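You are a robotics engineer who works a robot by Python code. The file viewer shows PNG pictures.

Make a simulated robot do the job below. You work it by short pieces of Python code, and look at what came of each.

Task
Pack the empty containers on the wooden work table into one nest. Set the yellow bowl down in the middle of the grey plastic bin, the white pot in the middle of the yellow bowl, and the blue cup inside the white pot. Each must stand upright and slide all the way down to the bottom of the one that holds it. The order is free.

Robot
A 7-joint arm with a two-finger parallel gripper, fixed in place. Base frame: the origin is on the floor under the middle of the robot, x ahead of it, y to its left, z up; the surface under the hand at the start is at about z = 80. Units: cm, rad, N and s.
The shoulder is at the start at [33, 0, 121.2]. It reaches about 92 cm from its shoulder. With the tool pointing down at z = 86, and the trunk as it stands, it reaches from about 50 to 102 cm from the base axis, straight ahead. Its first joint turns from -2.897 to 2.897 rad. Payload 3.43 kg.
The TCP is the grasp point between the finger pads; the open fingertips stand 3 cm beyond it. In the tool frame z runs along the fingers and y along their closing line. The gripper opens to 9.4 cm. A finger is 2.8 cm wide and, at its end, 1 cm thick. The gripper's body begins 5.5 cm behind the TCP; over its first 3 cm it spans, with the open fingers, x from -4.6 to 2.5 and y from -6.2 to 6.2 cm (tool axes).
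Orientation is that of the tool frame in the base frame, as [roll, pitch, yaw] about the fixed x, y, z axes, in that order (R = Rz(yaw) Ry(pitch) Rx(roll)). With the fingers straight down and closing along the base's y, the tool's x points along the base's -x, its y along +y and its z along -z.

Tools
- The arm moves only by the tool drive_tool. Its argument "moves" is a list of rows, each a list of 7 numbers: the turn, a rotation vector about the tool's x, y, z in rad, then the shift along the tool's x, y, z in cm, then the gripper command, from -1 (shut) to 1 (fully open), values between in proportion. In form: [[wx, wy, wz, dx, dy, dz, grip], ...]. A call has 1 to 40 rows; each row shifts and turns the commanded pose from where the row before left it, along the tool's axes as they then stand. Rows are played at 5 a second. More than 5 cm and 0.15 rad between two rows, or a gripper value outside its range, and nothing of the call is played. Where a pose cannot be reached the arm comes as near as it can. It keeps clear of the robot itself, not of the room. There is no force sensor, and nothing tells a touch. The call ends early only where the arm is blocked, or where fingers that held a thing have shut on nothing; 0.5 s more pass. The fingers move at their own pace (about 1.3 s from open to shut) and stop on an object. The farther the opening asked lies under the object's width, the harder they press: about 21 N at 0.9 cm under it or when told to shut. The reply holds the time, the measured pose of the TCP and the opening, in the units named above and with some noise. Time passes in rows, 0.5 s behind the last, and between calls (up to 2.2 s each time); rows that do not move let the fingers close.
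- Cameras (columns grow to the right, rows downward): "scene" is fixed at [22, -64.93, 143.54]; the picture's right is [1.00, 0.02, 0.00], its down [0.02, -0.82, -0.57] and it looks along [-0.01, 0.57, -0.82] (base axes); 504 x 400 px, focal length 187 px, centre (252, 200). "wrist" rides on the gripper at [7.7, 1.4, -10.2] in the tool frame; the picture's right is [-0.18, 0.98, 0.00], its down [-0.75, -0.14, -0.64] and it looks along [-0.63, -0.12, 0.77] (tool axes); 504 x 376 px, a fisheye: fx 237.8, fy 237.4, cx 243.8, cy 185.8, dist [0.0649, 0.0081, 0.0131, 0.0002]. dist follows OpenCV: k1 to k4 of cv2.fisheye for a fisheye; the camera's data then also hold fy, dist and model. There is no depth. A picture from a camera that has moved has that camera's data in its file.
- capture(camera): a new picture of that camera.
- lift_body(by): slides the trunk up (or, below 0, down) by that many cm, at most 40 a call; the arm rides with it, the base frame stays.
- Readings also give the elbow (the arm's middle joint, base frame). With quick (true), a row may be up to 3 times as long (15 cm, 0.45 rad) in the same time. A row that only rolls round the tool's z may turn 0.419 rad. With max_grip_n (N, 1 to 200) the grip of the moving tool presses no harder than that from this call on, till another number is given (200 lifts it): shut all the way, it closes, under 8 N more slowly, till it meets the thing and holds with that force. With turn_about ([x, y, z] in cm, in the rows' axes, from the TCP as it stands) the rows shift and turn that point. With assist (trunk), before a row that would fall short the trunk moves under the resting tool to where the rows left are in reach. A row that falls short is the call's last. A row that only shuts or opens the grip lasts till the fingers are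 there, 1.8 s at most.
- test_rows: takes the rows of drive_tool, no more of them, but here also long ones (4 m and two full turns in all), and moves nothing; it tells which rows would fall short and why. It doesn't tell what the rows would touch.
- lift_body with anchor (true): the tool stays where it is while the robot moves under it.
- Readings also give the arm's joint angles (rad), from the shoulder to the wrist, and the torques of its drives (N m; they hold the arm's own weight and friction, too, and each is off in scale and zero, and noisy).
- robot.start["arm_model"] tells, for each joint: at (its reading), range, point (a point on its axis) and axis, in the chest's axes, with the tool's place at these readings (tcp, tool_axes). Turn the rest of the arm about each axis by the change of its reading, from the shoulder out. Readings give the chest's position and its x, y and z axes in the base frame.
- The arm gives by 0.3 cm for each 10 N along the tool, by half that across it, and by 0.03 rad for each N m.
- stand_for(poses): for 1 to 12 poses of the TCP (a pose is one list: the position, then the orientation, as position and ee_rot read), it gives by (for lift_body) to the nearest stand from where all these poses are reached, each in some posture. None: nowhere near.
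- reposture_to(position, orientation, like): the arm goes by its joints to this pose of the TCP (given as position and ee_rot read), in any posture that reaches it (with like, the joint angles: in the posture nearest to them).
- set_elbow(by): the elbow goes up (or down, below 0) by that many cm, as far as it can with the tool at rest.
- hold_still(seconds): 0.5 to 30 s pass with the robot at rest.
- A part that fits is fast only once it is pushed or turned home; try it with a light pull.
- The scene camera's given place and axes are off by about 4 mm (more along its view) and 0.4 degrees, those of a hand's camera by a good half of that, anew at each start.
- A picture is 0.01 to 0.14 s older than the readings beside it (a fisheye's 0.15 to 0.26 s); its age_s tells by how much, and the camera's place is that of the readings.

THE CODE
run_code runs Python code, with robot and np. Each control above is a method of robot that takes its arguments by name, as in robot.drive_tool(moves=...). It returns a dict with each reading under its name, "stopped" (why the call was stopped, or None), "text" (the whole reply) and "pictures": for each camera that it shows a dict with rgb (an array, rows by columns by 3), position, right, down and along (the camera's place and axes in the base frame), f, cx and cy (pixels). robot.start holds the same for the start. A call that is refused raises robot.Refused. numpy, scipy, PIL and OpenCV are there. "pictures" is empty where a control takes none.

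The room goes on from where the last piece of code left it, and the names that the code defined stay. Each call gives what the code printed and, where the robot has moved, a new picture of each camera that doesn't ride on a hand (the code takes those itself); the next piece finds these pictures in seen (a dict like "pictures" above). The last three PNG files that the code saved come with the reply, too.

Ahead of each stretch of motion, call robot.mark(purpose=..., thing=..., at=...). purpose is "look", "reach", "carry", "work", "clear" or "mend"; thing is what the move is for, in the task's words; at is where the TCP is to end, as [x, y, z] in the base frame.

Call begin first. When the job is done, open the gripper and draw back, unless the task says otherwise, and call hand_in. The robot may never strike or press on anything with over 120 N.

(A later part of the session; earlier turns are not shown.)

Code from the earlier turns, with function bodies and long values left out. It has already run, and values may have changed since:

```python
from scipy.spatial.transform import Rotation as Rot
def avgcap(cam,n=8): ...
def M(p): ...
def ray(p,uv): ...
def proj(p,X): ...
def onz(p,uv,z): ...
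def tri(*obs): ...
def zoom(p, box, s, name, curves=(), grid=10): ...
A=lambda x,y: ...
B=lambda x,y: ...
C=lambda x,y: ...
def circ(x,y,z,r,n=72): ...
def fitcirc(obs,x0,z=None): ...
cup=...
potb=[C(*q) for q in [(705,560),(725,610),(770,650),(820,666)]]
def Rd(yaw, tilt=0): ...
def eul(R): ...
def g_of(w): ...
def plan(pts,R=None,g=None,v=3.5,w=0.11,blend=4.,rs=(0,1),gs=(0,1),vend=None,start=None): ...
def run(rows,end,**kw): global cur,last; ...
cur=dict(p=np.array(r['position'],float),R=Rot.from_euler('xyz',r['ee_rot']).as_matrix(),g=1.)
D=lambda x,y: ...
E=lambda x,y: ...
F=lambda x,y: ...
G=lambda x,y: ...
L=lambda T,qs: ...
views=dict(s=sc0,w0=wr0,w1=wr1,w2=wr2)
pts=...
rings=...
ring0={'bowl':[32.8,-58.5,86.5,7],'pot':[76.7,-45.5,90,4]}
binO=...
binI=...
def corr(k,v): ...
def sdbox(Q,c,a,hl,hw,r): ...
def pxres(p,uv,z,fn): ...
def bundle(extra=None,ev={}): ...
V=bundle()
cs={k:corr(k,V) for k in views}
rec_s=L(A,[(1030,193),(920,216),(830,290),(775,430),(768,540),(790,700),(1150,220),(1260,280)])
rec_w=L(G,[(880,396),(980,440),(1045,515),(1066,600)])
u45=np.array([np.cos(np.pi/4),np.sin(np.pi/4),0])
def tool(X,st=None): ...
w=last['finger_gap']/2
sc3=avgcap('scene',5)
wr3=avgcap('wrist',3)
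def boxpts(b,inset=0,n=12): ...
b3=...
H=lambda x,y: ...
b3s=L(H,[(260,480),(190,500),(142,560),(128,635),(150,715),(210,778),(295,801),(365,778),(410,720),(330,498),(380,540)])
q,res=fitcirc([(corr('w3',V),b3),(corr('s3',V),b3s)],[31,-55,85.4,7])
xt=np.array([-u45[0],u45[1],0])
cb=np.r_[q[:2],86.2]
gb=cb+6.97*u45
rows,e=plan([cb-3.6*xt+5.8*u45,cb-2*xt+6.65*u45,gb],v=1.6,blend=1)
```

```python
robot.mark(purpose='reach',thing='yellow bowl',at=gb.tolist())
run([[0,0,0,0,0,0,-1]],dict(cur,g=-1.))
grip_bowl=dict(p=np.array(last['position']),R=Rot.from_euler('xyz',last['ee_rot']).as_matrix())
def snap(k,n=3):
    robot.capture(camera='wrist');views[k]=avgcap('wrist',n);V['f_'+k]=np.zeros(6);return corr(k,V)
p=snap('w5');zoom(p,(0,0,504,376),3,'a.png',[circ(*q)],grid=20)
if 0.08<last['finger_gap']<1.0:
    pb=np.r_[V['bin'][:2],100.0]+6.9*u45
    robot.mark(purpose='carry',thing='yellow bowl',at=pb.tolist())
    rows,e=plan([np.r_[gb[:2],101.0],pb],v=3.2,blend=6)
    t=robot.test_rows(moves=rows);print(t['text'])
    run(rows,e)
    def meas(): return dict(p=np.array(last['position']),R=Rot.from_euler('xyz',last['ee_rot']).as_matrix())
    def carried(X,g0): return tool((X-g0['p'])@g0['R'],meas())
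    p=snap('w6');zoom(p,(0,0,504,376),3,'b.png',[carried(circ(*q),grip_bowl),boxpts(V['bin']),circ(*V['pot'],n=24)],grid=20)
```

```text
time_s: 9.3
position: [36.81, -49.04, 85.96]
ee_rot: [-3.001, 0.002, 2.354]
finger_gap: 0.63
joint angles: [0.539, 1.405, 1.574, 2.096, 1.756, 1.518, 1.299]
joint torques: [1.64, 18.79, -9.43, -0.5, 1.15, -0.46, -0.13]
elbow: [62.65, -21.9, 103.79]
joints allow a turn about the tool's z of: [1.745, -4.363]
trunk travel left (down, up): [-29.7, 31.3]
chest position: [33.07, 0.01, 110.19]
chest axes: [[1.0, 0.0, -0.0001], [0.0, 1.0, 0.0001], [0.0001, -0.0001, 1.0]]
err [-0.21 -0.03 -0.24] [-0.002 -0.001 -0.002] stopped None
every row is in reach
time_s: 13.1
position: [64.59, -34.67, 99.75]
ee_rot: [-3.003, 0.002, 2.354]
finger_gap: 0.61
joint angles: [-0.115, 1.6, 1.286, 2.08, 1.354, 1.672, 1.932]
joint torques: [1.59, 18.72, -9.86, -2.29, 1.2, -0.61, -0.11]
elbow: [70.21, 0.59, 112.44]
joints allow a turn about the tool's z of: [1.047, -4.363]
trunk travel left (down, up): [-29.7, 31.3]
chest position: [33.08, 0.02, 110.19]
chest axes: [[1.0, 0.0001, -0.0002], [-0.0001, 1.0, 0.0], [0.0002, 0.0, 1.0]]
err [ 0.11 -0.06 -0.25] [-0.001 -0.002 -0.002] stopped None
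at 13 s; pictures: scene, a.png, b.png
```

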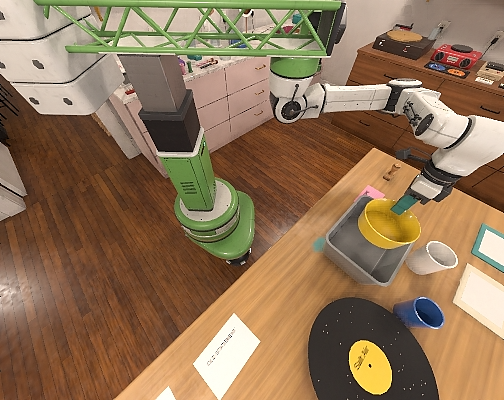

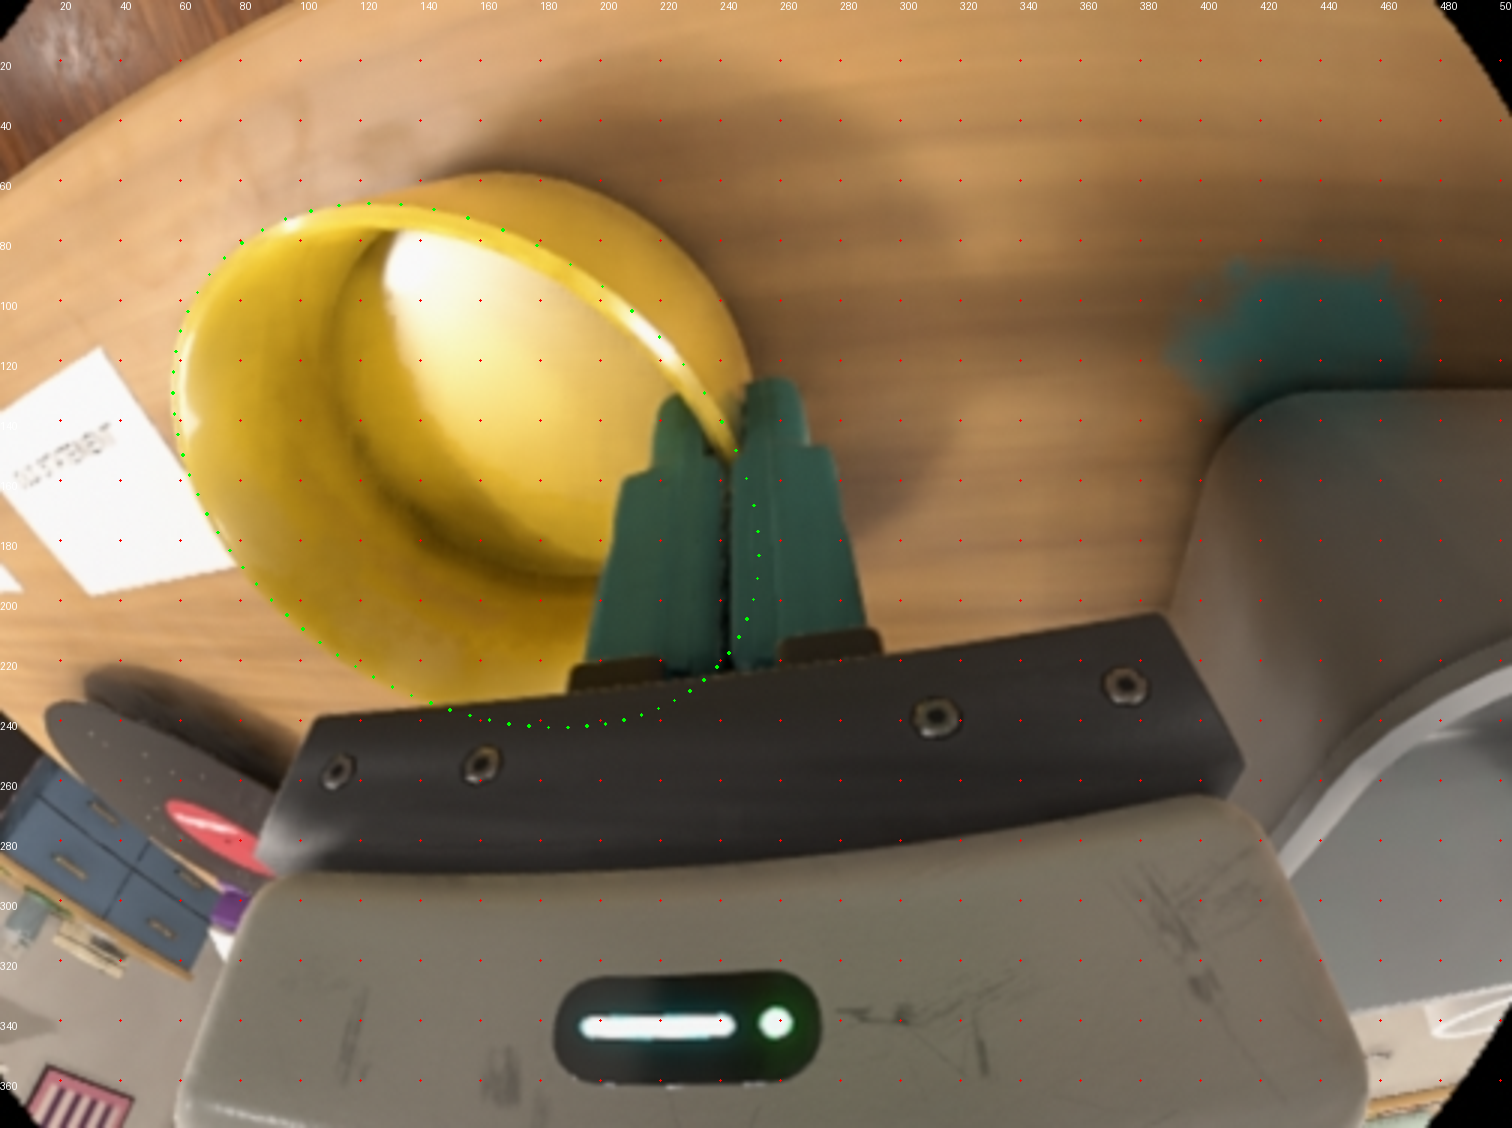

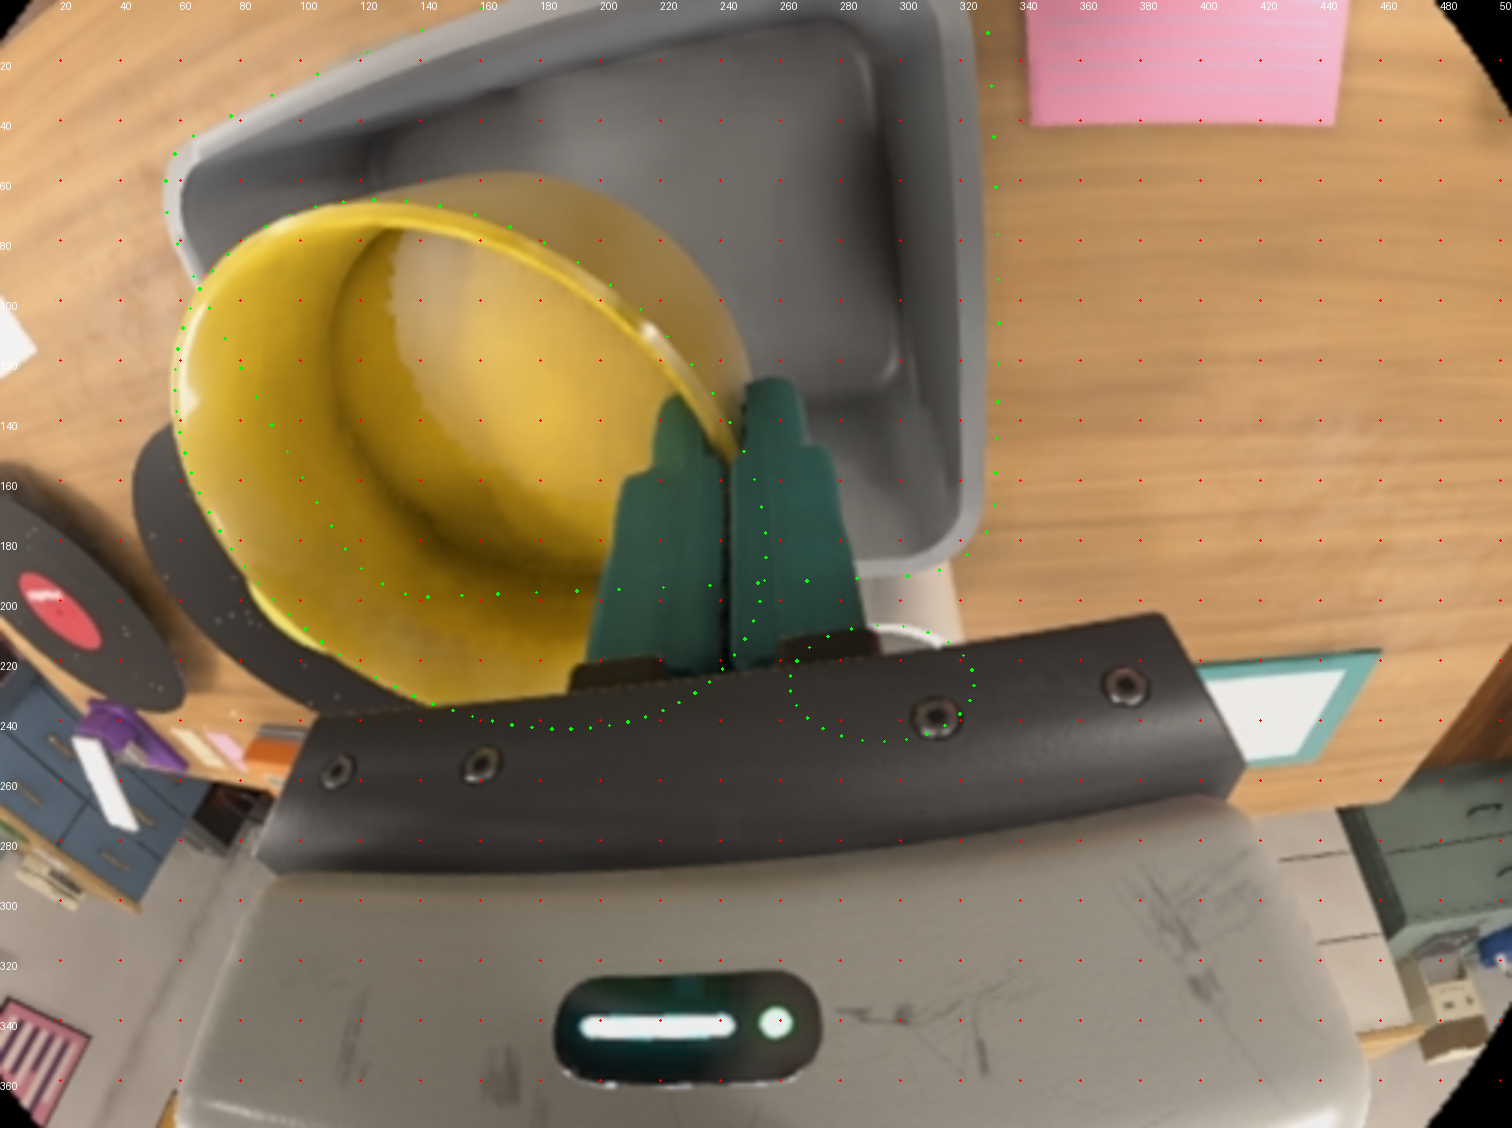

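```python
binO['w6']=L(G,[(972,30),(981,180),(987,330),(986,470),(975,530),(940,565),(880,578),(450,9),(330,62),(230,113),(175,152),(163,200),(185,262)])
binI['w6']=L(G,[(940,50),(951,180),(960,330),(961,470),(940,540),(880,559),(180,205),(300,108)])
rings['pot']['w6']=L(G,[(885,623),(915,627),(945,642)])
for k in ('w3','w4','w5','s3'): views.pop(k)
V=bundle()
cs={k:corr(k,V) for k in views}
cc=carried(np.array([[q[0],q[1],q[2]],[q[0],q[1],80.]]),grip_bowl);print(cc)
b6=L(G,[(370,200),(270,228),(200,290),(171,390),(195,500),(270,615),(400,695),(480,220),(580,270),(660,335),(725,425)])
print(fitcirc([(cs['w6'],b6)],[59,-39,99,7],cc[0,2]))
views['s6']=avgcap('scene',4)
zoom(corr('s6',V),(305,170,475,340),7,'a.png',[carried(circ(*q),grip_bowl),boxpts(V['bin']),circ(*V['pot'],n=24),circ(66,-60.3,90.3,3.42,24)])
```

```text
sc [-0.004  0.006 -0.008  0.134  0.029  0.331] +- [0.004 0.003 0.003 0.205 0.246 0.246]
wr [ 0.005 -0.    -0.004 -0.062  0.05   0.08 ] +- [0.002 0.002 0.002 0.131 0.165 0.195]
tz [80.053] +- [0.272]
bin [ 59.331 -39.578   0.791  90.503  12.898   9.979   3.037   0.809] +- [0.127 0.152 0.003 0.216 0.035 0.035 0.071 0.017]
binF [-259.967   73.039   80.403] +- [  nan 0.    0.338]
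bowl [ 33.343 -58.668  85.444   7.096] +- [0.117 0.119 0.241 0.031]
pot [ 77.517 -45.191  90.038   3.974] +- [0.191 0.169 0.24  0.037]
{'sc': 0.39, 'wr': 0.37, 'fw0': 0.24, 'fw1': 0.24, 'fw2': 0.15, 'fw6': 0.12, 'p1': 0.15, 'p2': 0.22, 'p3': 0.24, 'p4': 0.12, 'q1': 0.22, 'q2': 0.08, 'hole': 0.1, 'hole2': 0.17, 'd3': 0.08, 'd5': 0.11, 'd6': 0.14, 'd7': 0.16, 'bowls': 0.31, 'bowlw0': 0.39, 'bowlw1': 0.3, 'bowlw2': 0.3, 'pots': 0.45, 'potw2': 0.77, 'potw6': 0.23, 'bos': 0.61, 'bow2': 0.34, 'bow0': 0.55, 'bow6': 0.6, 'bis': 0.62, 'biw2': 0.28, 'biw6': 0.26, 'bfz': 0.0}
[[ 59.87100718 -39.56903562  99.04639727]
 [ 59.87847639 -39.56159909  93.77640781]]
(array([ 59.86, -39.9 ,  99.05,   7.3 ]), np.float64(0.118))
at 13 s; pictures: a.png
```

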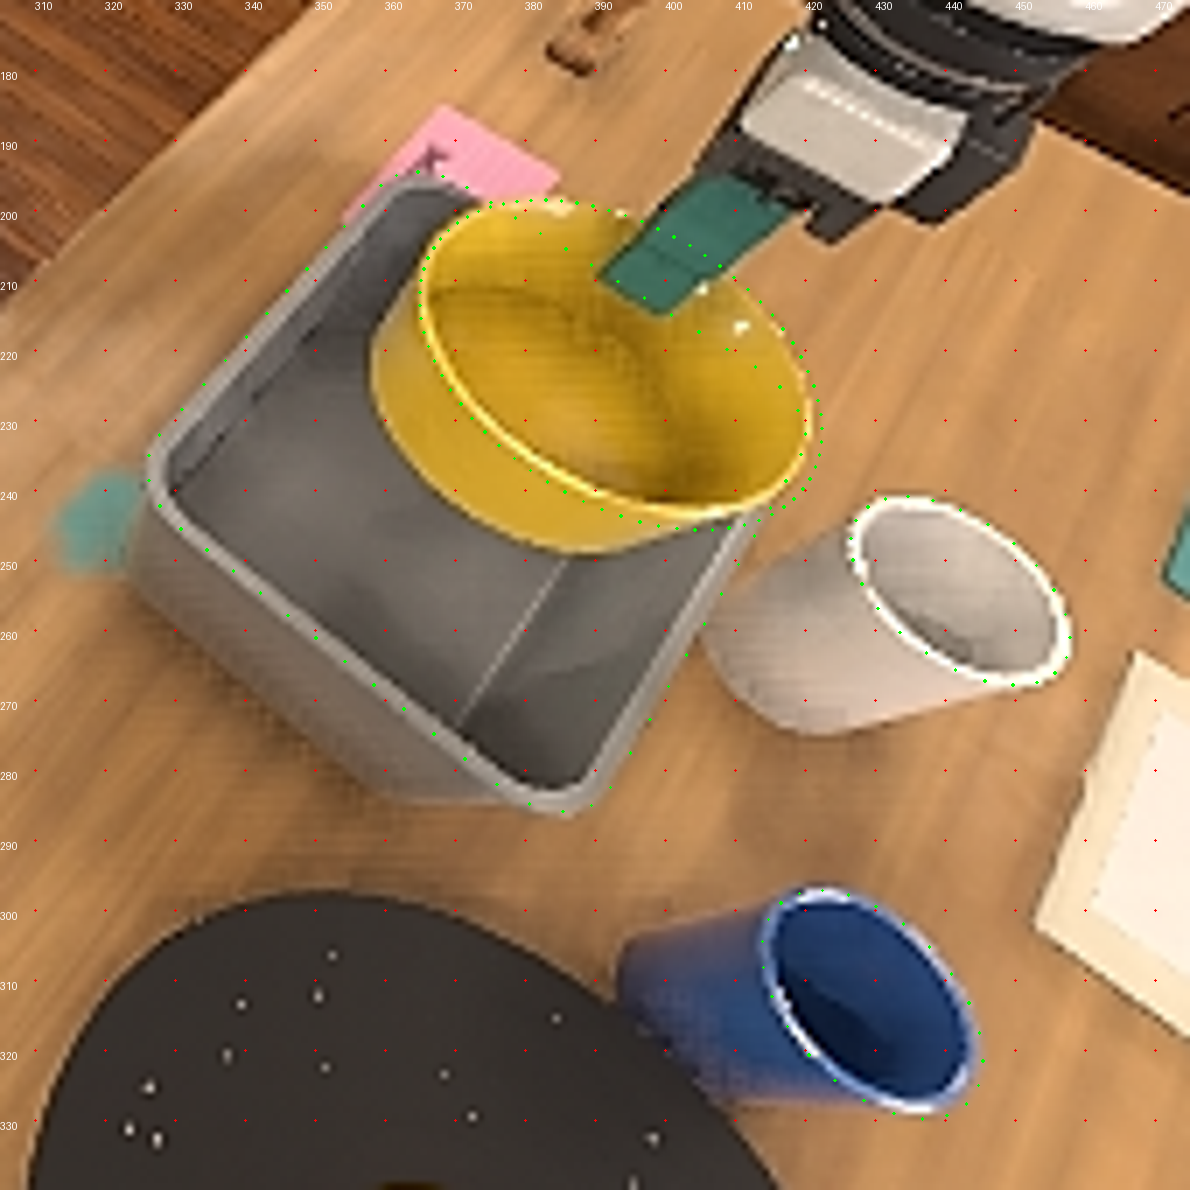

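```python
def sync():
    global cur
    cur=dict(cur,p=np.array(last['position'],float))
sync()
tgt=np.r_[cur['p'][:2]+[-.42,.02],86.3]
robot.mark(purpose='carry',thing='yellow bowl',at=tgt.tolist())
def soft(tgt,via=(),v=3.,tail=(0.5,0.3,0.2),**kw):
    # flowing approach with a slow last centimetre (straight down)
    tgt=np.array(tgt,float)
    rows,e=plan(list(via)+[tgt+[0,0,sum(tail)]],v=v,**kw)
    for d in tail: rows.append([0,0,0,*[float(x) for x in e['R'].T@np.array([0,0,-d])],e['g']])
    return rows,dict(e,p=tgt)
rows,e=soft(tgt,via=[tgt+[0,0,8]],v=2.8)
run(rows,e)
p=snap('w7');zoom(p,(0,0,504,376),3,'a.png',[carried(circ(*q),grip_bowl),boxpts(V['bin'])],grid=20)
```

```text
time_s: 15.3
position: [63.9, -34.56, 86.38]
ee_rot: [-3.003, 0.002, 2.354]
finger_gap: 0.61
joint angles: [-0.145, 1.419, 1.557, 2.136, 1.644, 1.532, 1.943]
joint torques: [1.15, 17.89, -9.97, 0.3, 1.19, -0.62, -0.11]
elbow: [70.07, 1.42, 104.49]
joints allow a turn about the tool's z of: [1.047, -4.887]
trunk travel left (down, up): [-29.7, 31.3]
chest position: [33.08, 0.02, 110.19]
chest axes: [[1.0, 0.0, -0.0002], [0.0, 1.0, 0.0], [0.0002, 0.0, 1.0]]
err [-0.27  0.09  0.08] [-0.001 -0.002 -0.002] stopped None
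at 15 s; pictures: scene, a.png
```

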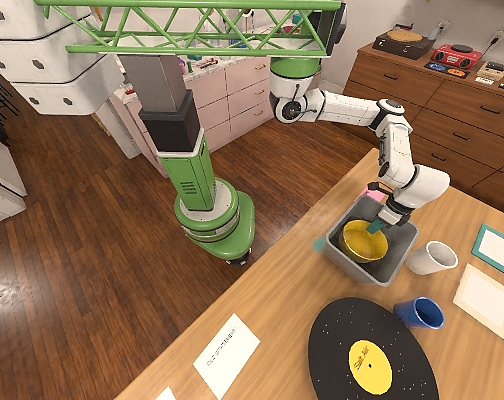

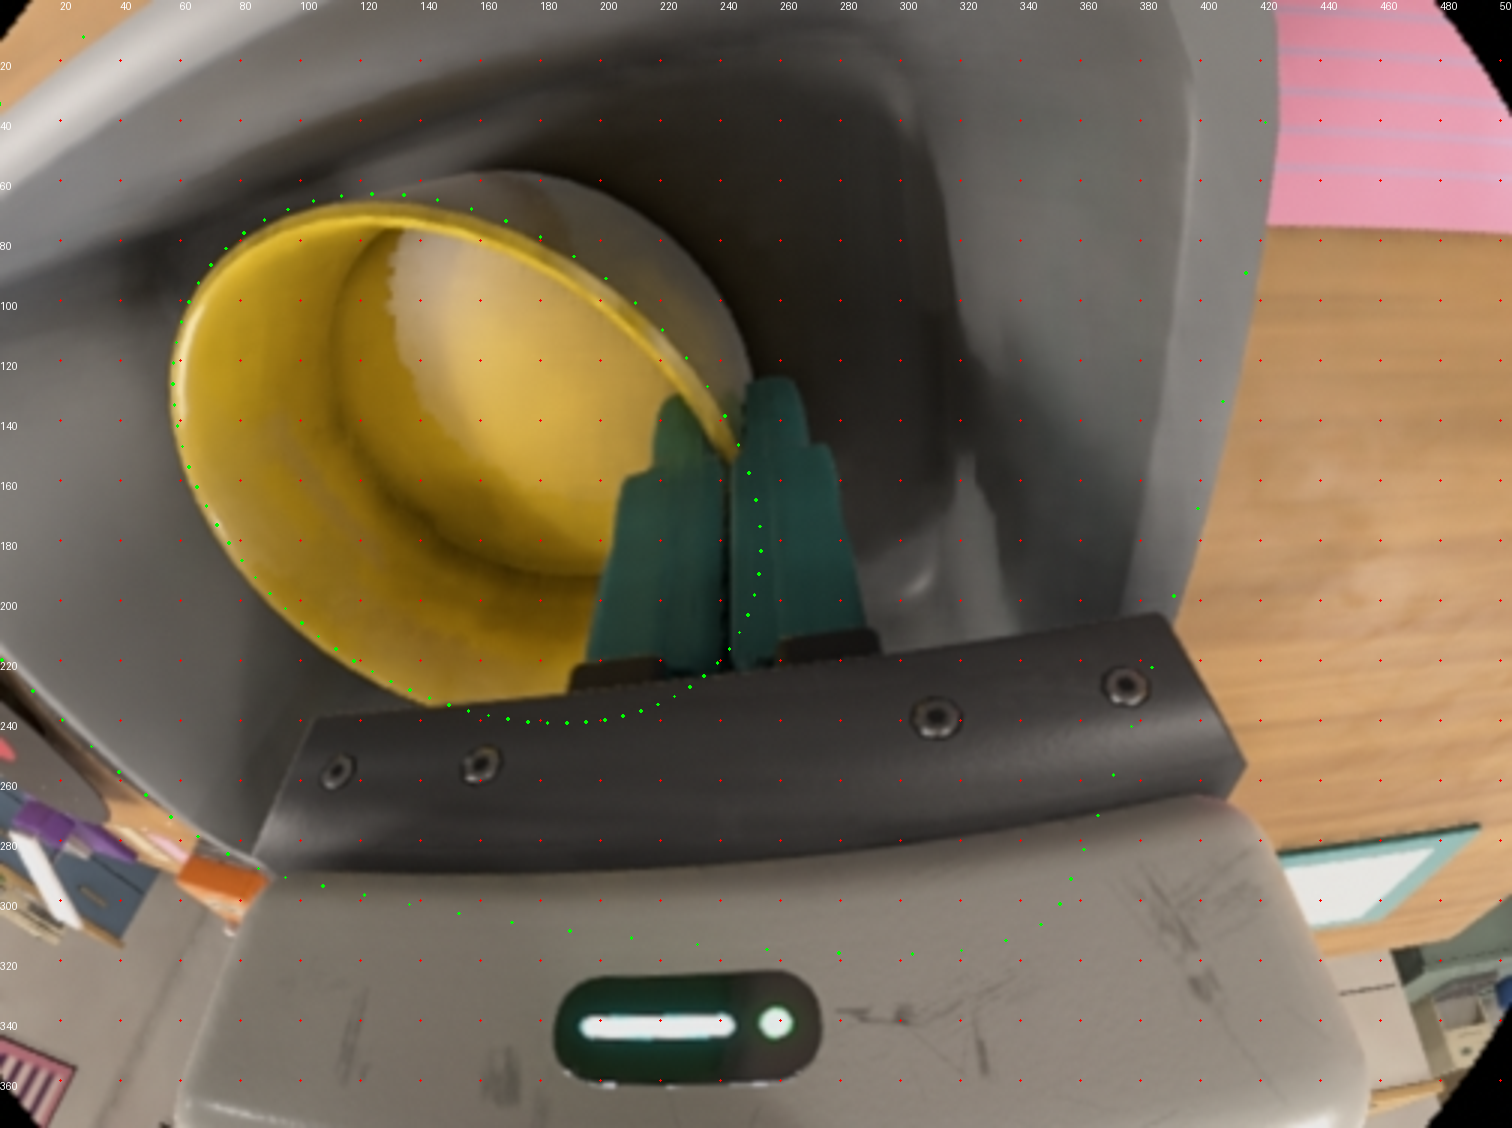

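```python
sync()
up=cur['p']+[0,0,11]+1.0*u45
pp=np.r_[V['pot'][:2],98.0]
st=dict(cur,p=cur['p']+[0,0,-.12],g=g_of(3.2))
r2,e2=plan([up,pp],Rd(-45),1.,v=3.0,rs=(.2,.9),gs=(.22,.6),start=st)
r3,e3=plan([np.r_[pp[:2],89]],start=e2)
t=robot.test_rows(moves=r2+r3);print(t['text'])
if 'every row' in t['text']:
    robot.mark(purpose='clear',thing='yellow bowl',at=st['p'].tolist())
    run([[0,0,0,*[float(x) for x in cur['R'].T@np.array([0,0,-.12])],-1],[0,0,0,0,0,0,st['g']]],st)
    robot.mark(purpose='reach',thing='white pot',at=pp.tolist())
    run(r2,e2)
    p=snap('w8',5);zoom(p,(0,0,504,376),3,'a.png',[circ(*V['pot'],n=24),boxpts(V['bin'])],grid=20)
    views['s8']=avgcap('scene',5)
    zoom(corr('s8',V),(305,180,475,340),7,'b.png',[boxpts(V['bin']),circ(*V['bin'][:2],85.75,7.1,36)])
```

```text
every row is in reach
time_s: 16.4
position: [63.95, -34.64, 86.46]
ee_rot: [-3.003, 0.002, 2.354]
finger_gap: 3.21
joint angles: [-0.145, 1.417, 1.56, 2.135, 1.646, 1.531, 1.944]
joint torques: [1.0, 17.46, -9.28, -0.43, 1.09, -0.46, -0.06]
elbow: [69.62, 1.41, 104.41]
joints allow a turn about the tool's z of: [1.047, -4.887]
trunk travel left (down, up): [-29.7, 31.3]
chest position: [33.07, 0.02, 110.2]
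chest axes: [[1.0, 0.0, -0.0002], [0.0, 1.0, 0.0], [0.0002, 0.0, 1.0]]
err [ 0.05 -0.08  0.2 ] [-0.001 -0.002 -0.002] stopped None
time_s: 19.3
position: [77.72, -45.37, 97.91]
ee_rot: [3.141, -0.002, 2.353]
finger_gap: 9.4
joint angles: [0.248, 1.649, 1.445, 1.325, 1.522, 1.714, 2.349]
joint torques: [1.28, 24.37, -8.61, -1.21, 1.23, -0.38, -0.09]
elbow: [67.82, -12.58, 113.93]
joints allow a turn about the tool's z of: [0.524, -5.411]
trunk travel left (down, up): [-29.7, 31.3]
chest position: [33.05, -0.07, 110.37]
chest axes: [[1.0, 0.0, -0.0002], [0.0, 1.0, 0.0001], [0.0002, -0.0001, 1.0]]
err [ 0.2  -0.18 -0.09] [ 0.002  0.001 -0.003] stopped None
at 19 s; pictures: scene, a.png, b.png
```

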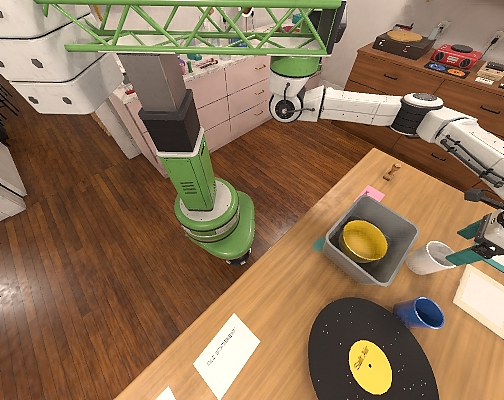

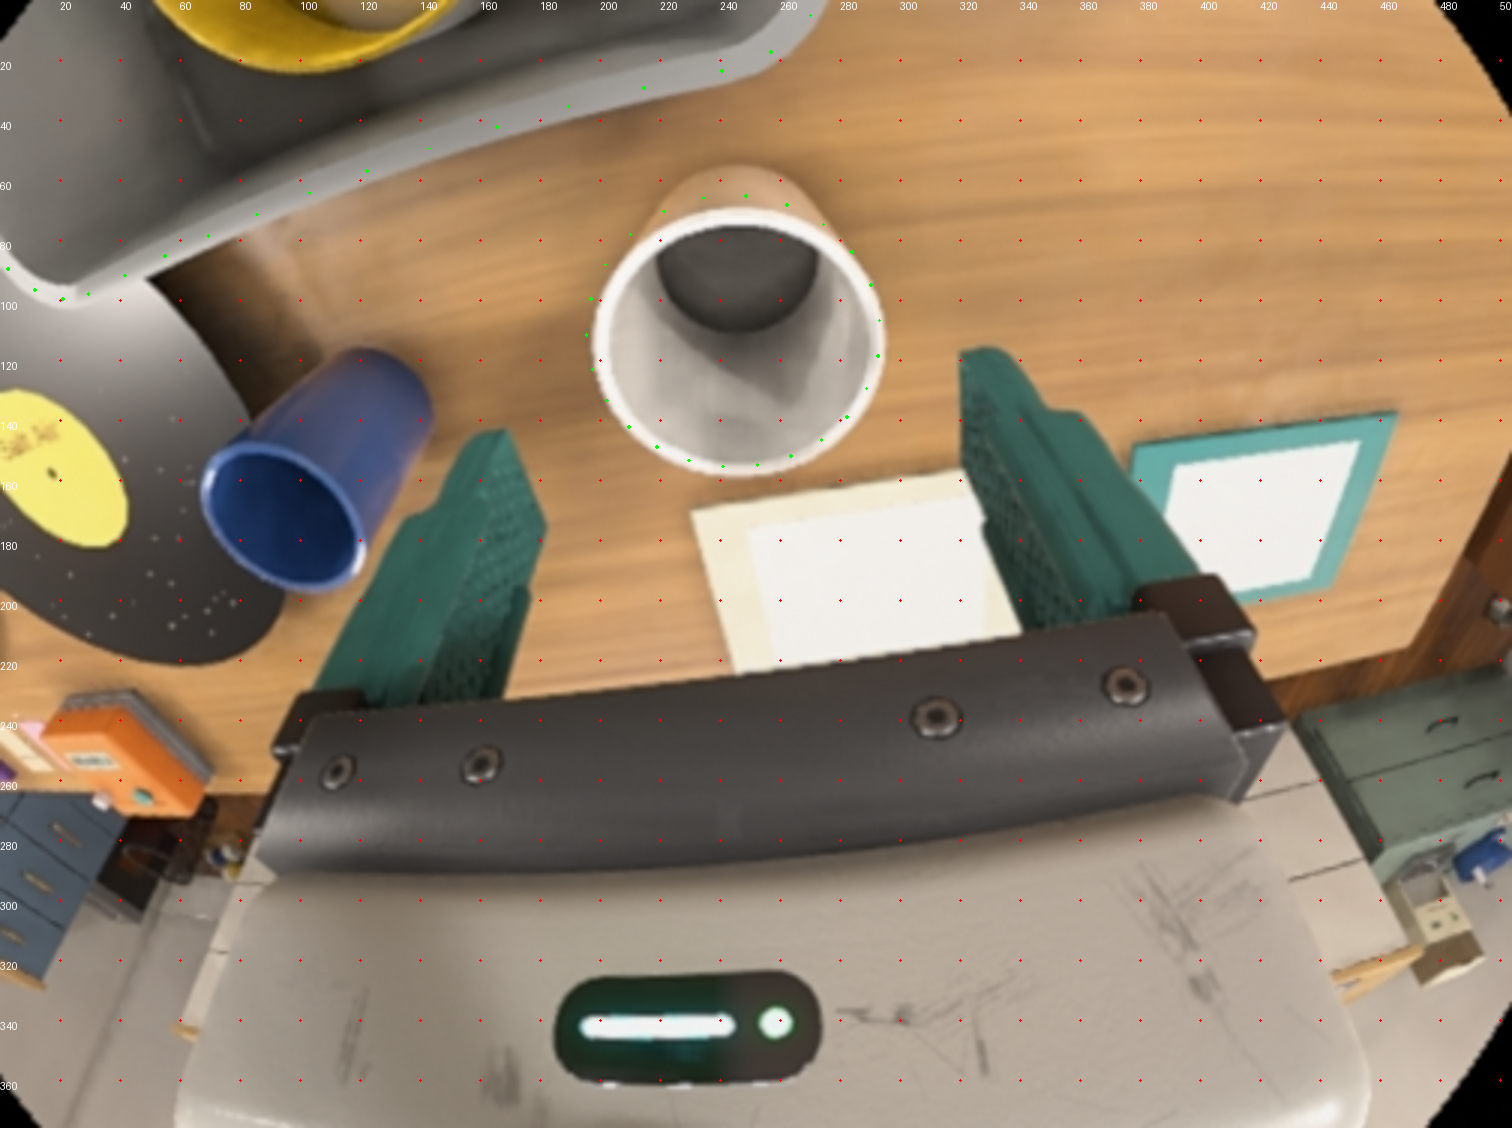

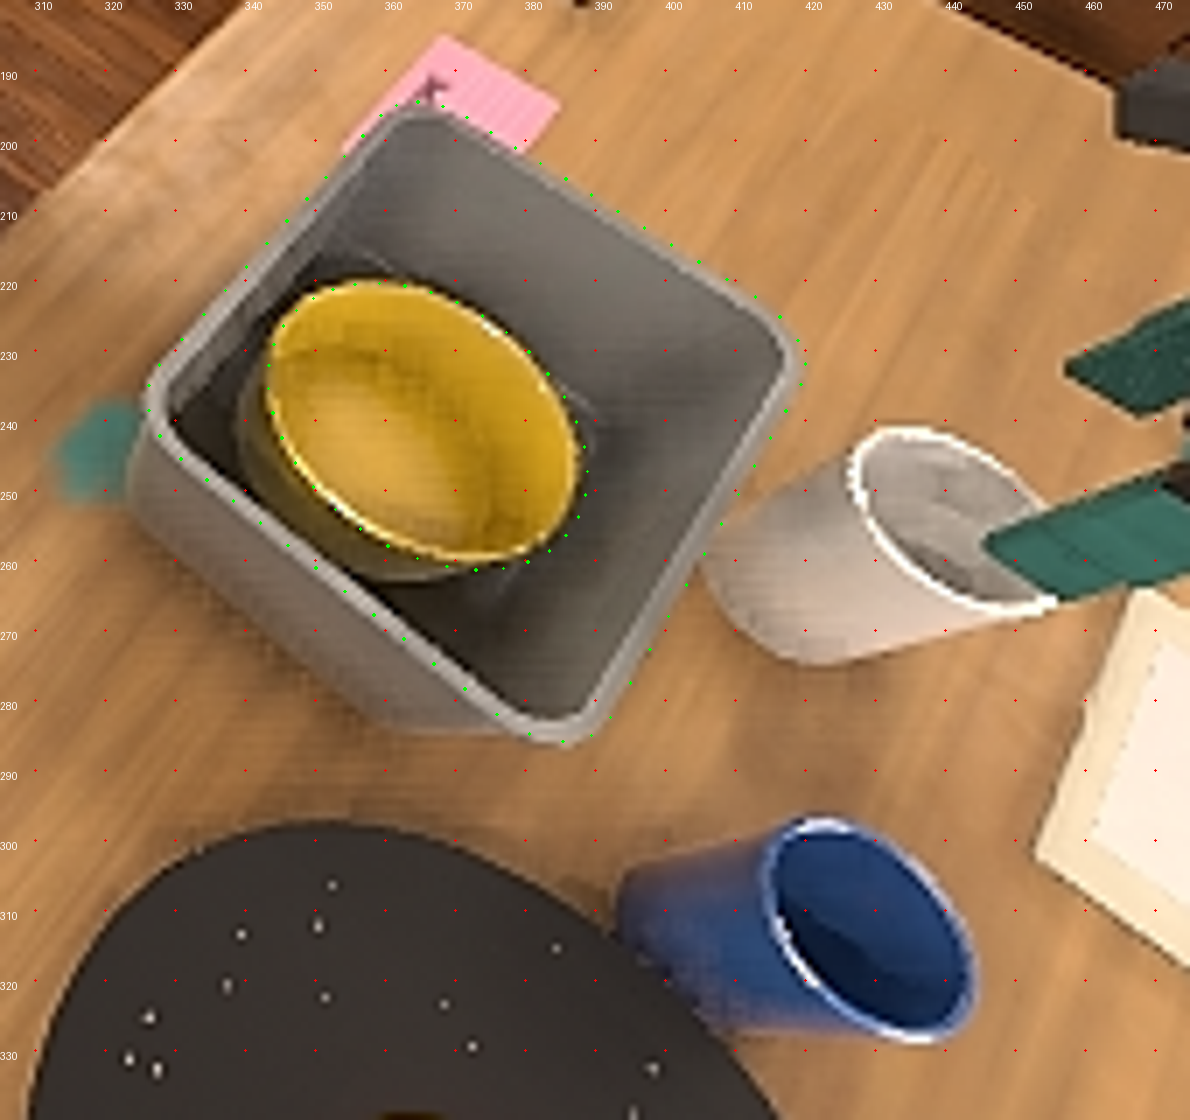

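```python
zoom(views['w8'],(185,45,305,170),10,'a.png')
zoom(views['w8'],(55,105,155,205),11,'b.png')
```

```text
at 19 s; pictures: a.png, b.png
```

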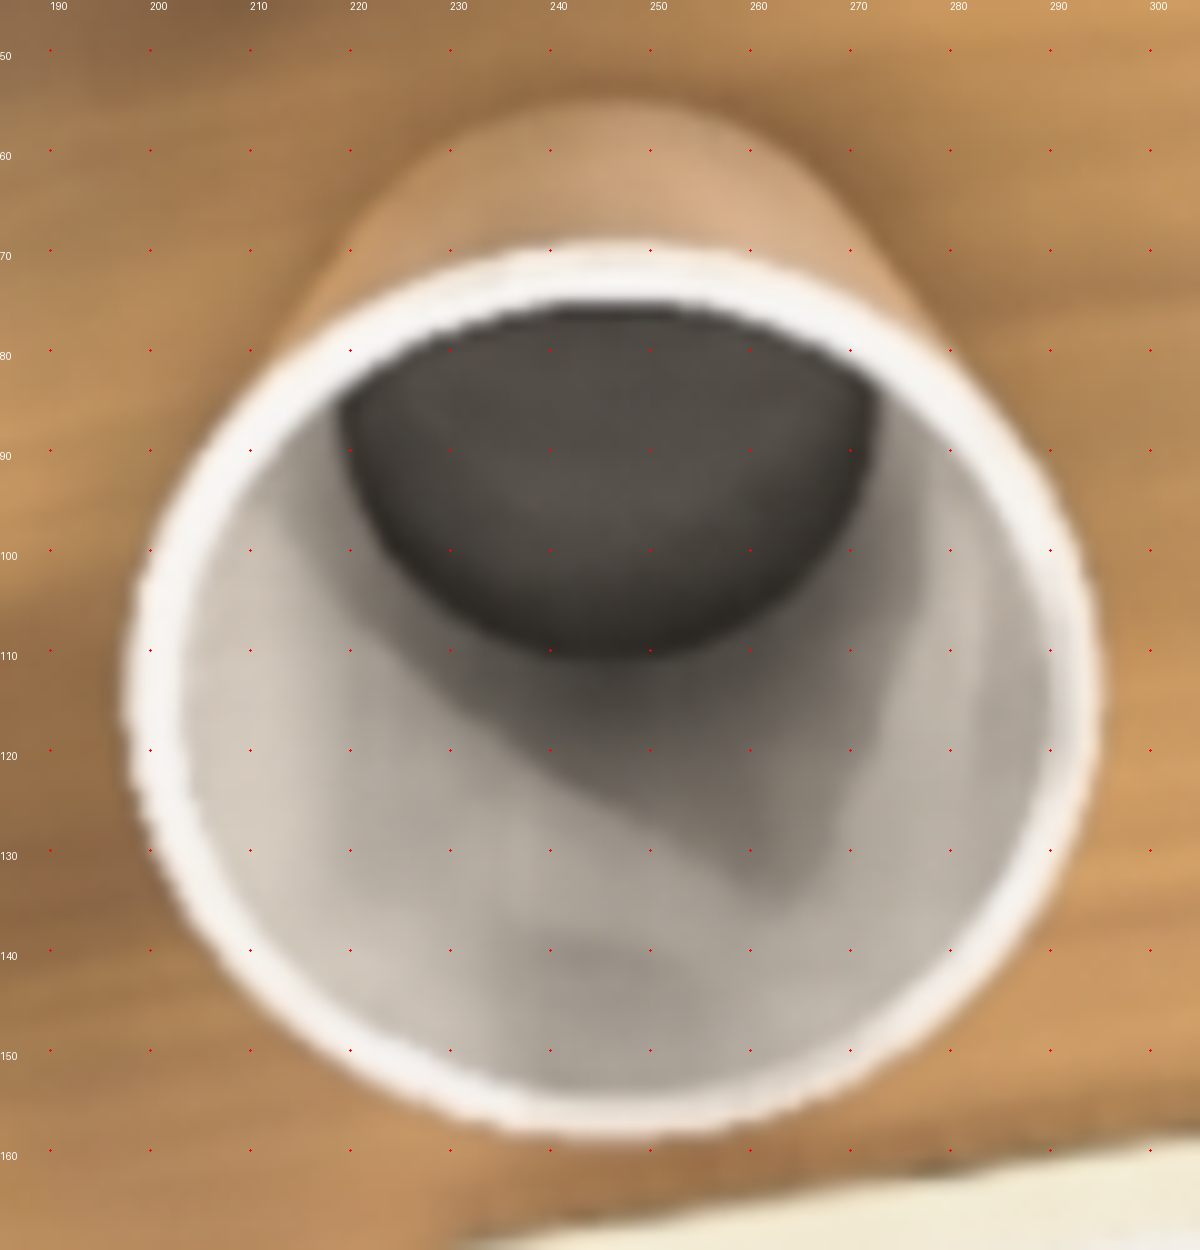

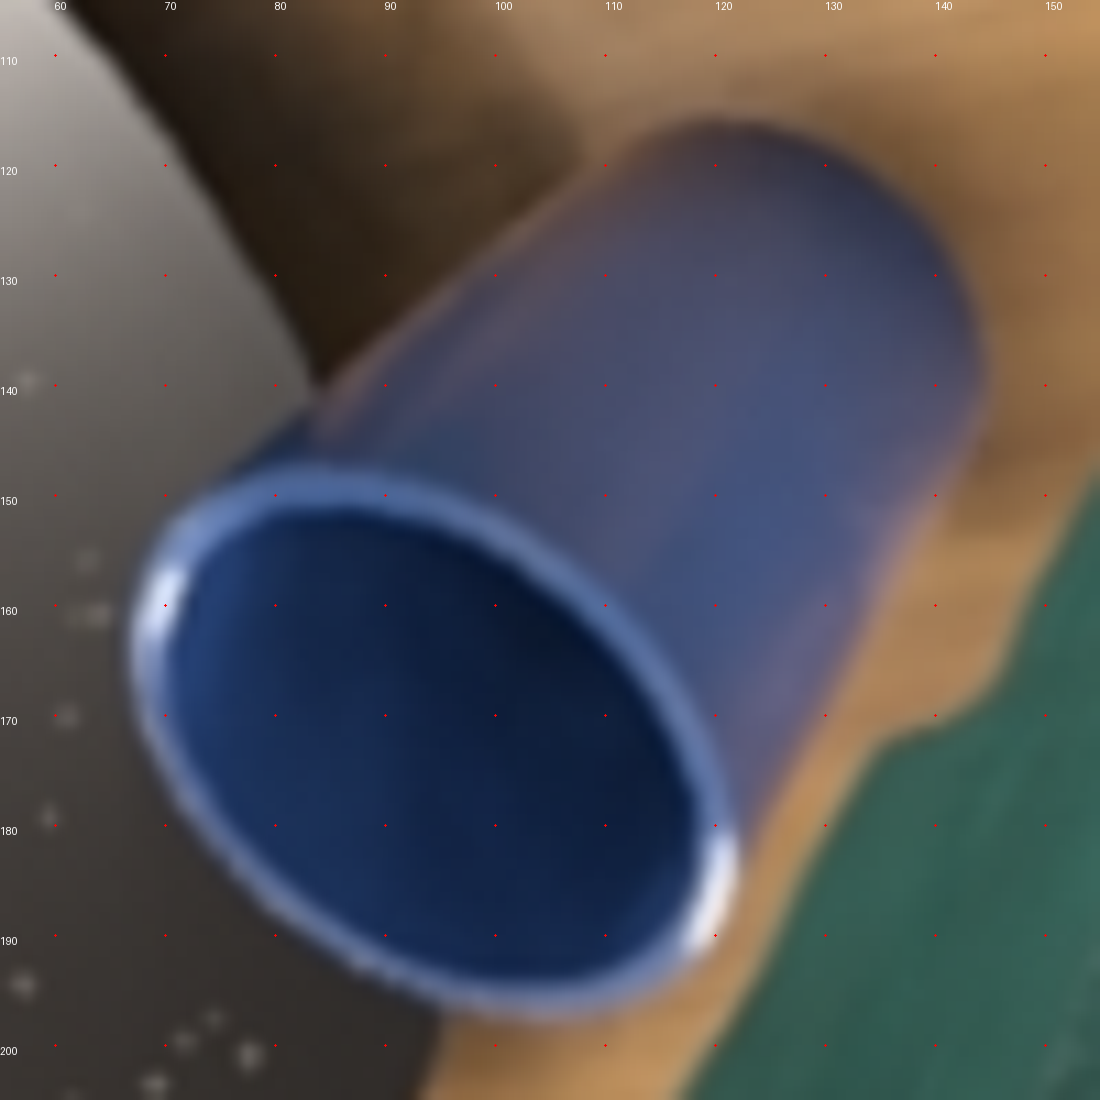

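```python
I=lambda x,y:np.array([185+x/10,45+y/10]); J=lambda x,y:np.array([55+x/11,105+y/11])
rings['pot']['w8']=L(I,[(615,238),(790,265),(930,345),(1050,490),(1102,690),(1065,880),(950,1030),(790,1113),(615,1140),(430,1110),(270,1020),(165,880),(123,700),(160,515),(275,365),(430,274)])
rings['cup']=dict(s=np.array(cup),w8=L(J,[(330,466),(460,490),(590,575),(690,700),(738,860),(705,962),(630,1007),(540,1020),(410,992),(270,915),(170,790),(130,655),(160,545),(230,484)]))
ring0['cup']=[66,-60,90,3.4]
rings['bowl2']=dict(s=L(C,[(375,279),(450,297),(520,350),(570,425),(580,480),(545,543),(475,563),(390,543),(320,490),(272,420),(266,360),(305,301)]),w8=L(G,[(160,6),(220,54),(300,73),(380,57),(445,12)]))
ring0['bowl2']=[59.3,-39.6,85.7,7.1]
binO['w8']=L(G,[(15,287),(65,308),(150,277),(300,211),(450,154),(600,111),(740,78),(800,42)])
binI['w8']=L(G,[(60,285),(150,250),(300,183),(450,122),(600,74),(720,40)])
pts['hole']['w8']=G(52,473)
potI=L(I,[(615,301),(790,333),(880,385),(1000,520),(1050,700),(1010,870),(900,1003),(750,1078),(615,1097),(450,1068),(300,985),(210,860),(180,700),(215,535),(335,402),(460,326)])
potFl=L(I,[(335,410),(350,500),(410,580),(500,640),(610,662),(720,640),(810,578),(865,490),(880,410)])
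potFt=L(I,[(400,188),(500,120),(615,97),(730,120),(820,175)])
cupFt=L(J,[(670,128),(740,118),(830,145),(910,205),(970,290),(992,360)])
cupFs=L(C,[(615,905),(622,880),(621,935)])
def extra(v,cs):
    r={};tz=v['tz'][0];ft=v['ft']
    rad=lambda c,R:(lambda Q:np.hypot(*(Q[:,:2]-c[:2]).T)-R)
    r['pf']=pxres(cs['w8'],potFt,tz,rad(v['pot'],ft[0]));r['pfs']=pxres(cs['s'],np.array(potb),tz,rad(v['pot'],ft[0]))
    r['cf']=pxres(cs['w8'],cupFt,tz,rad(v['cup'],ft[1]));r['cfs']=pxres(cs['s'],cupFs,tz,rad(v['cup'],ft[1]))
    r['pi']=pxres(cs['w8'],potI,v['pot'][2],rad(v['pot'],ft[2]))
    r['pfl']=pxres(cs['w8'],potFl,ft[4],rad(v['pot'],ft[3]))
    return r
for k in ('w7','s6','s8'): views.pop(k,None)
V=bundle(extra,dict(ft=[3.6,2.8,3.5,3.3,80.5]))
cs={k:corr(k,V) for k in views}
for k in ('pot','cup','bowl2'): print(k,[fitcirc([(cs[c],uv)],V[k],V[k][2]) for c,uv in rings[k].items() if len(uv)>5])
zoom(cs['w8'],(0,0,330,230),4,'a.png',[circ(*V['pot'],n=24),circ(*V['cup'],n=24),circ(*V['cup'][:2],80,V['ft'][1],n=24),circ(*V['pot'][:2],80,V['ft'][0],n=24),boxpts(V['bin']),circ(*V['bowl2'])],grid=0)
```

```text
sc [ 0.003  0.005 -0.006  0.093  0.204 -0.162] +- [0.003 0.003 0.002 0.189 0.228 0.232]
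wr [ 0.005  0.001 -0.003 -0.108  0.01  -0.05 ] +- [0.002 0.002 0.002 0.126 0.161 0.181]
tz [79.963] +- [0.24]
bin [ 59.481 -39.499   0.797  90.413  12.885  10.035   0.062   0.788] +- [0.12  0.142 0.002 0.213 0.038 0.024 0.    0.017]
binF [10.     7.5   80.314] +- [0.      nan 0.313]
bowl [ 33.297 -58.681  85.331   7.14 ] +- [0.113 0.114 0.229 0.027]
pot [ 77.762 -45.21   90.03    4.024] +- [0.133 0.148 0.224 0.021]
cup [ 67.252 -60.174  88.85    3.538] +- [0.113 0.135 0.221 0.02 ]
bowl2 [ 59.208 -39.351  85.846   7.012] +- [0.131 0.151 0.227 0.048]
ft [ 3.6    3.24   3.557  3.202 80.311] +- [0.051 0.08  0.021 0.059 0.35 ]
{'sc': 0.31, 'wr': 0.35, 'fw0': 0.32, 'fw1': 0.14, 'fw2': 0.2, 'fw6': 0.66, 'fw8': 0.57, 'p1': 0.19, 'p2': 0.22, 'p3': 0.22, 'p4': 0.14, 'q1': 0.22, 'q2': 0.1, 'hole': 0.19, 'hole2': 0.1, 'd3': 0.13, 'd5': 0.12, 'd6': 0.18, 'd7': 0.19, 'bowls': 0.34, 'bowlw0': 0.36, 'bowlw1': 0.27, 'bowlw2': 0.28, 'pots': 0.46, 'potw2': 0.94, 'potw6': 0.35, 'potw8': 0.29, 'cups': 0.4, 'cupw8': 0.3, 'bowl2s': 0.26, 'bowl2w8': 0.42, 'bos': 0.92, 'bow2': 1.86, 'bow0': 0.99, 'bow6': 1.47, 'bow8': 3.14, 'bis': 1.01, 'biw2': 0.76, 'biw6': 1.47, 'biw8': 1.68, 'bfz': 0.0, 'pf': 0.47, 'pfs': 0.34, 'cf': 0.31, 'cfs': 0.14, 'pi': 0.28, 'pfl': 0.16}
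pot [(array([ 77.64, -45.34,  90.03,   4.09]), np.float64(0.047)), (array([ 77.84, -45.04,  90.03,   3.95]), np.float64(0.113)), (array([ 77.76, -45.21,  90.03,   4.03]), np.float64(0.026))]
cup [(array([ 67.2 , -60.14,  88.85,   3.52]), np.float64(0.059)), (array([ 67.24, -60.19,  88.85,   3.56]), np.float64(0.042))]
bowl2 [(array([ 59.22, -39.34,  85.85,   7.05]), np.float64(0.086))]
at 19 s; pictures: a.png
```

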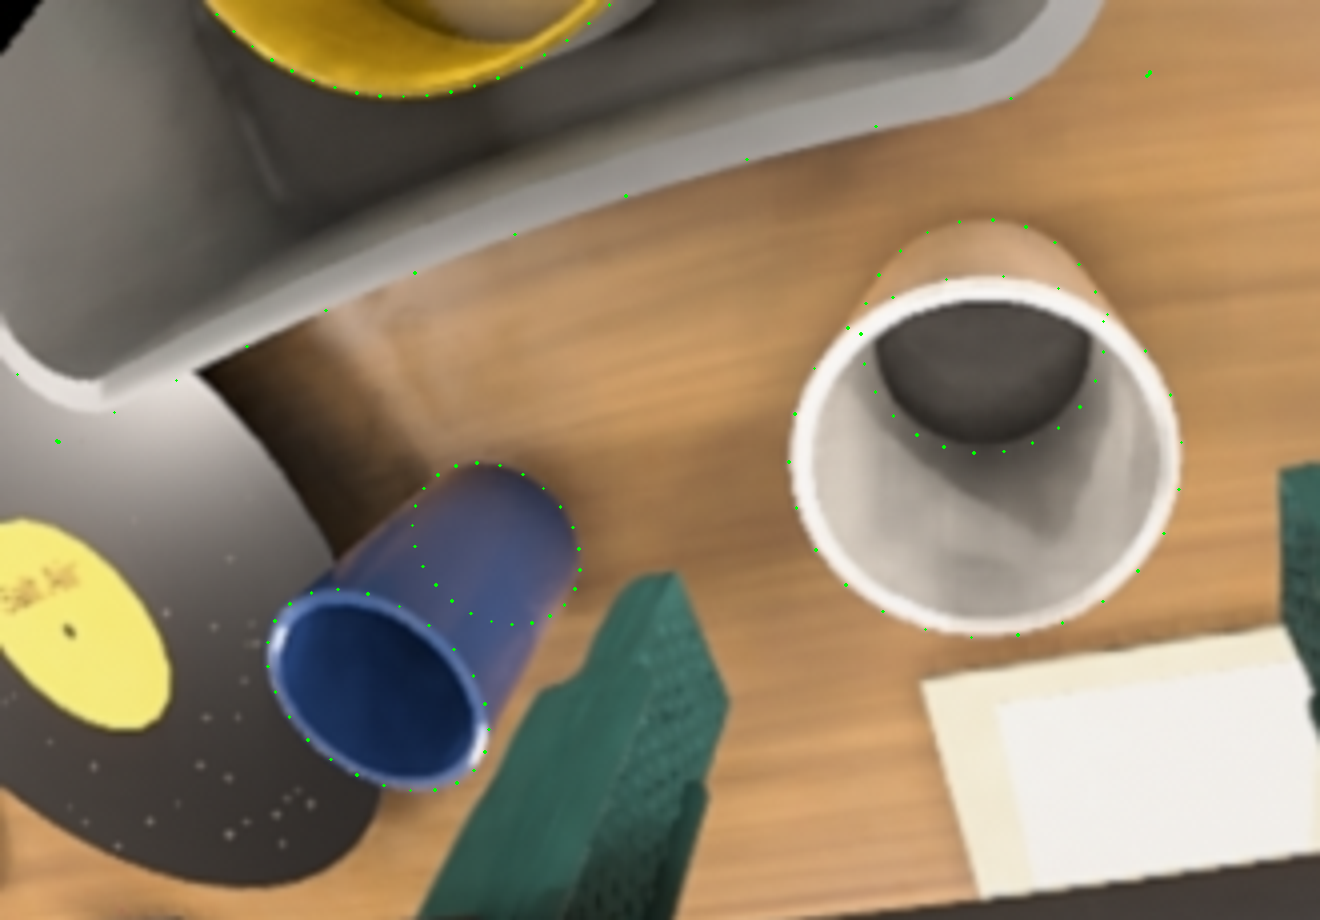

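```python
_sd=sdbox
def sdbox(Q,c,a,hl,hw,r): return _sd(Q,c,a,hl,hw,3.03)
def extra2(v,cs):
    r=extra(v,cs);r['fix']=np.array([v['bin'][6]-3.03,v['binF'][0]-11,v['binF'][1]-7.7]);return r
ev={k:np.array(x) for k,x in V.items() if k in('sc','wr','pot','cup','bowl','bowl2','ft','bin')};ev['bin'][6]=3.03
V=bundle(extra2,ev)
cs={k:corr(k,V) for k in views}
def raw(k): return corr(k,dict(V,**{'f_'+k:np.zeros(6)}))
print(V['f_w8'],V['f_w6'],V['f_w2'])
print(fitcirc([(raw('w8'),rings['pot']['w8'])],V['pot'],V['pot'][2]),fitcirc([(raw('w8'),potFl)],V['pot'],80.4))
rs=[robot.capture(camera='wrist') for i in range(2)];print(rs[0]['text'])
print(views['w8']['position'],tool([7.7,1.4,-10.2],meas()))
```

```text
sc [-0.006  0.008 -0.007  0.046 -0.137  0.263] +- [0.003 0.003 0.002 0.187 0.226 0.23 ]
wr [ 0.003 -0.002 -0.002 -0.028  0.015  0.043] +- [0.002 0.002 0.002 0.122 0.16  0.174]
tz [80.002] +- [0.232]
bin [ 59.448 -39.617   0.792  90.503  12.9    10.027   3.03    0.8  ] +- [0.115 0.136 0.002 0.206 0.028 0.023 0.5   0.014]
binF [11.     7.7   80.352] +- [0.5   0.5   0.307]
bowl [ 33.388 -58.699  85.413   7.116] +- [0.111 0.111 0.222 0.027]
pot [ 77.755 -45.275  90.054   4.018] +- [0.124 0.143 0.214 0.02 ]
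cup [ 67.243 -60.13   88.973   3.528] +- [0.108 0.131 0.213 0.02 ]
bowl2 [ 59.23  -39.423  85.819   6.983] +- [0.125 0.146 0.218 0.047]
ft [ 3.574  3.14   3.551  3.188 80.429] +- [0.048 0.077 0.02  0.059 0.335]
{'sc': 0.44, 'wr': 0.23, 'fw0': 0.28, 'fw1': 0.22, 'fw2': 0.2, 'fw6': 0.37, 'fw8': 0.54, 'p1': 0.17, 'p2': 0.23, 'p3': 0.23, 'p4': 0.14, 'q1': 0.26, 'q2': 0.1, 'hole': 0.1, 'hole2': 0.1, 'd3': 0.07, 'd5': 0.11, 'd6': 0.14, 'd7': 0.15, 'bowls': 0.31, 'bowlw0': 0.38, 'bowlw1': 0.3, 'bowlw2': 0.3, 'pots': 0.39, 'potw2': 0.86, 'potw6': 0.38, 'potw8': 0.28, 'cups': 0.33, 'cupw8': 0.31, 'bowl2s': 0.26, 'bowl2w8': 0.36, 'bos': 0.63, 'bow2': 0.39, 'bow0': 0.59, 'bow6': 0.57, 'bow8': 0.46, 'bis': 0.63, 'biw2': 0.37, 'biw6': 0.27, 'biw8': 1.36, 'bfz': 0.0, 'pf': 0.41, 'pfs': 0.38, 'cf': 0.23, 'cfs': 0.1, 'pi': 0.27, 'pfl': 0.18, 'fix': 0.0}
[ 0.00099618 -0.00135364  0.00135109 -0.01498678 -0.09634829 -0.00844113] [-0.00072568  0.00048049 -0.00061366  0.0275992   0.05767364  0.04788384] [-0.00043793  0.00021123 -0.00069303 -0.01447443  0.0187476  -0.02271297]
(array([ 77.86, -45.36,  90.05,   4.04]), np.float64(0.025)) (array([ 77.85, -45.37,  80.4 ,   3.2 ]), np.float64(0.018))
taken
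[ 73.33 -38.96 108.22] [[ 73.29590799 -38.9398745  108.12620751]]
at 19 s; pictures: none, as the robot has not moved
```

```python
sync()
gp=np.array([77.83,-45.33,90.1])
robot.mark(purpose='reach',thing='white pot',at=gp.tolist())
rows,e=plan([gp],v=2.2)
run(rows,e)
p=snap('w9');zoom(p,(0,0,504,376),3,'a.png',[circ(*V['pot'],n=36),circ(*V['cup'],n=36),boxpts(V['bin'])],grid=20)
```

```text
time_s: 20.8
position: [77.68, -45.22, 90.16]
ee_rot: [3.141, -0.002, 2.352]
finger_gap: 9.4
joint angles: [0.229, 1.546, 1.527, 1.365, 1.6, 1.613, 2.339]
joint torques: [1.26, 24.33, -8.85, -1.41, 1.25, -0.38, -0.07]
elbow: [68.26, -12.12, 109.76]
joints allow a turn about the tool's z of: [0.524, -5.411]
trunk travel left (down, up): [-29.7, 31.3]
chest position: [33.05, -0.06, 110.37]
chest axes: [[1.0, 0.0, -0.0002], [0.0, 1.0, 0.0], [0.0002, 0.0, 1.0]]
err [-0.15  0.11  0.06] [ 0.002  0.001 -0.004] stopped None
at 21 s; pictures: scene, a.png
```

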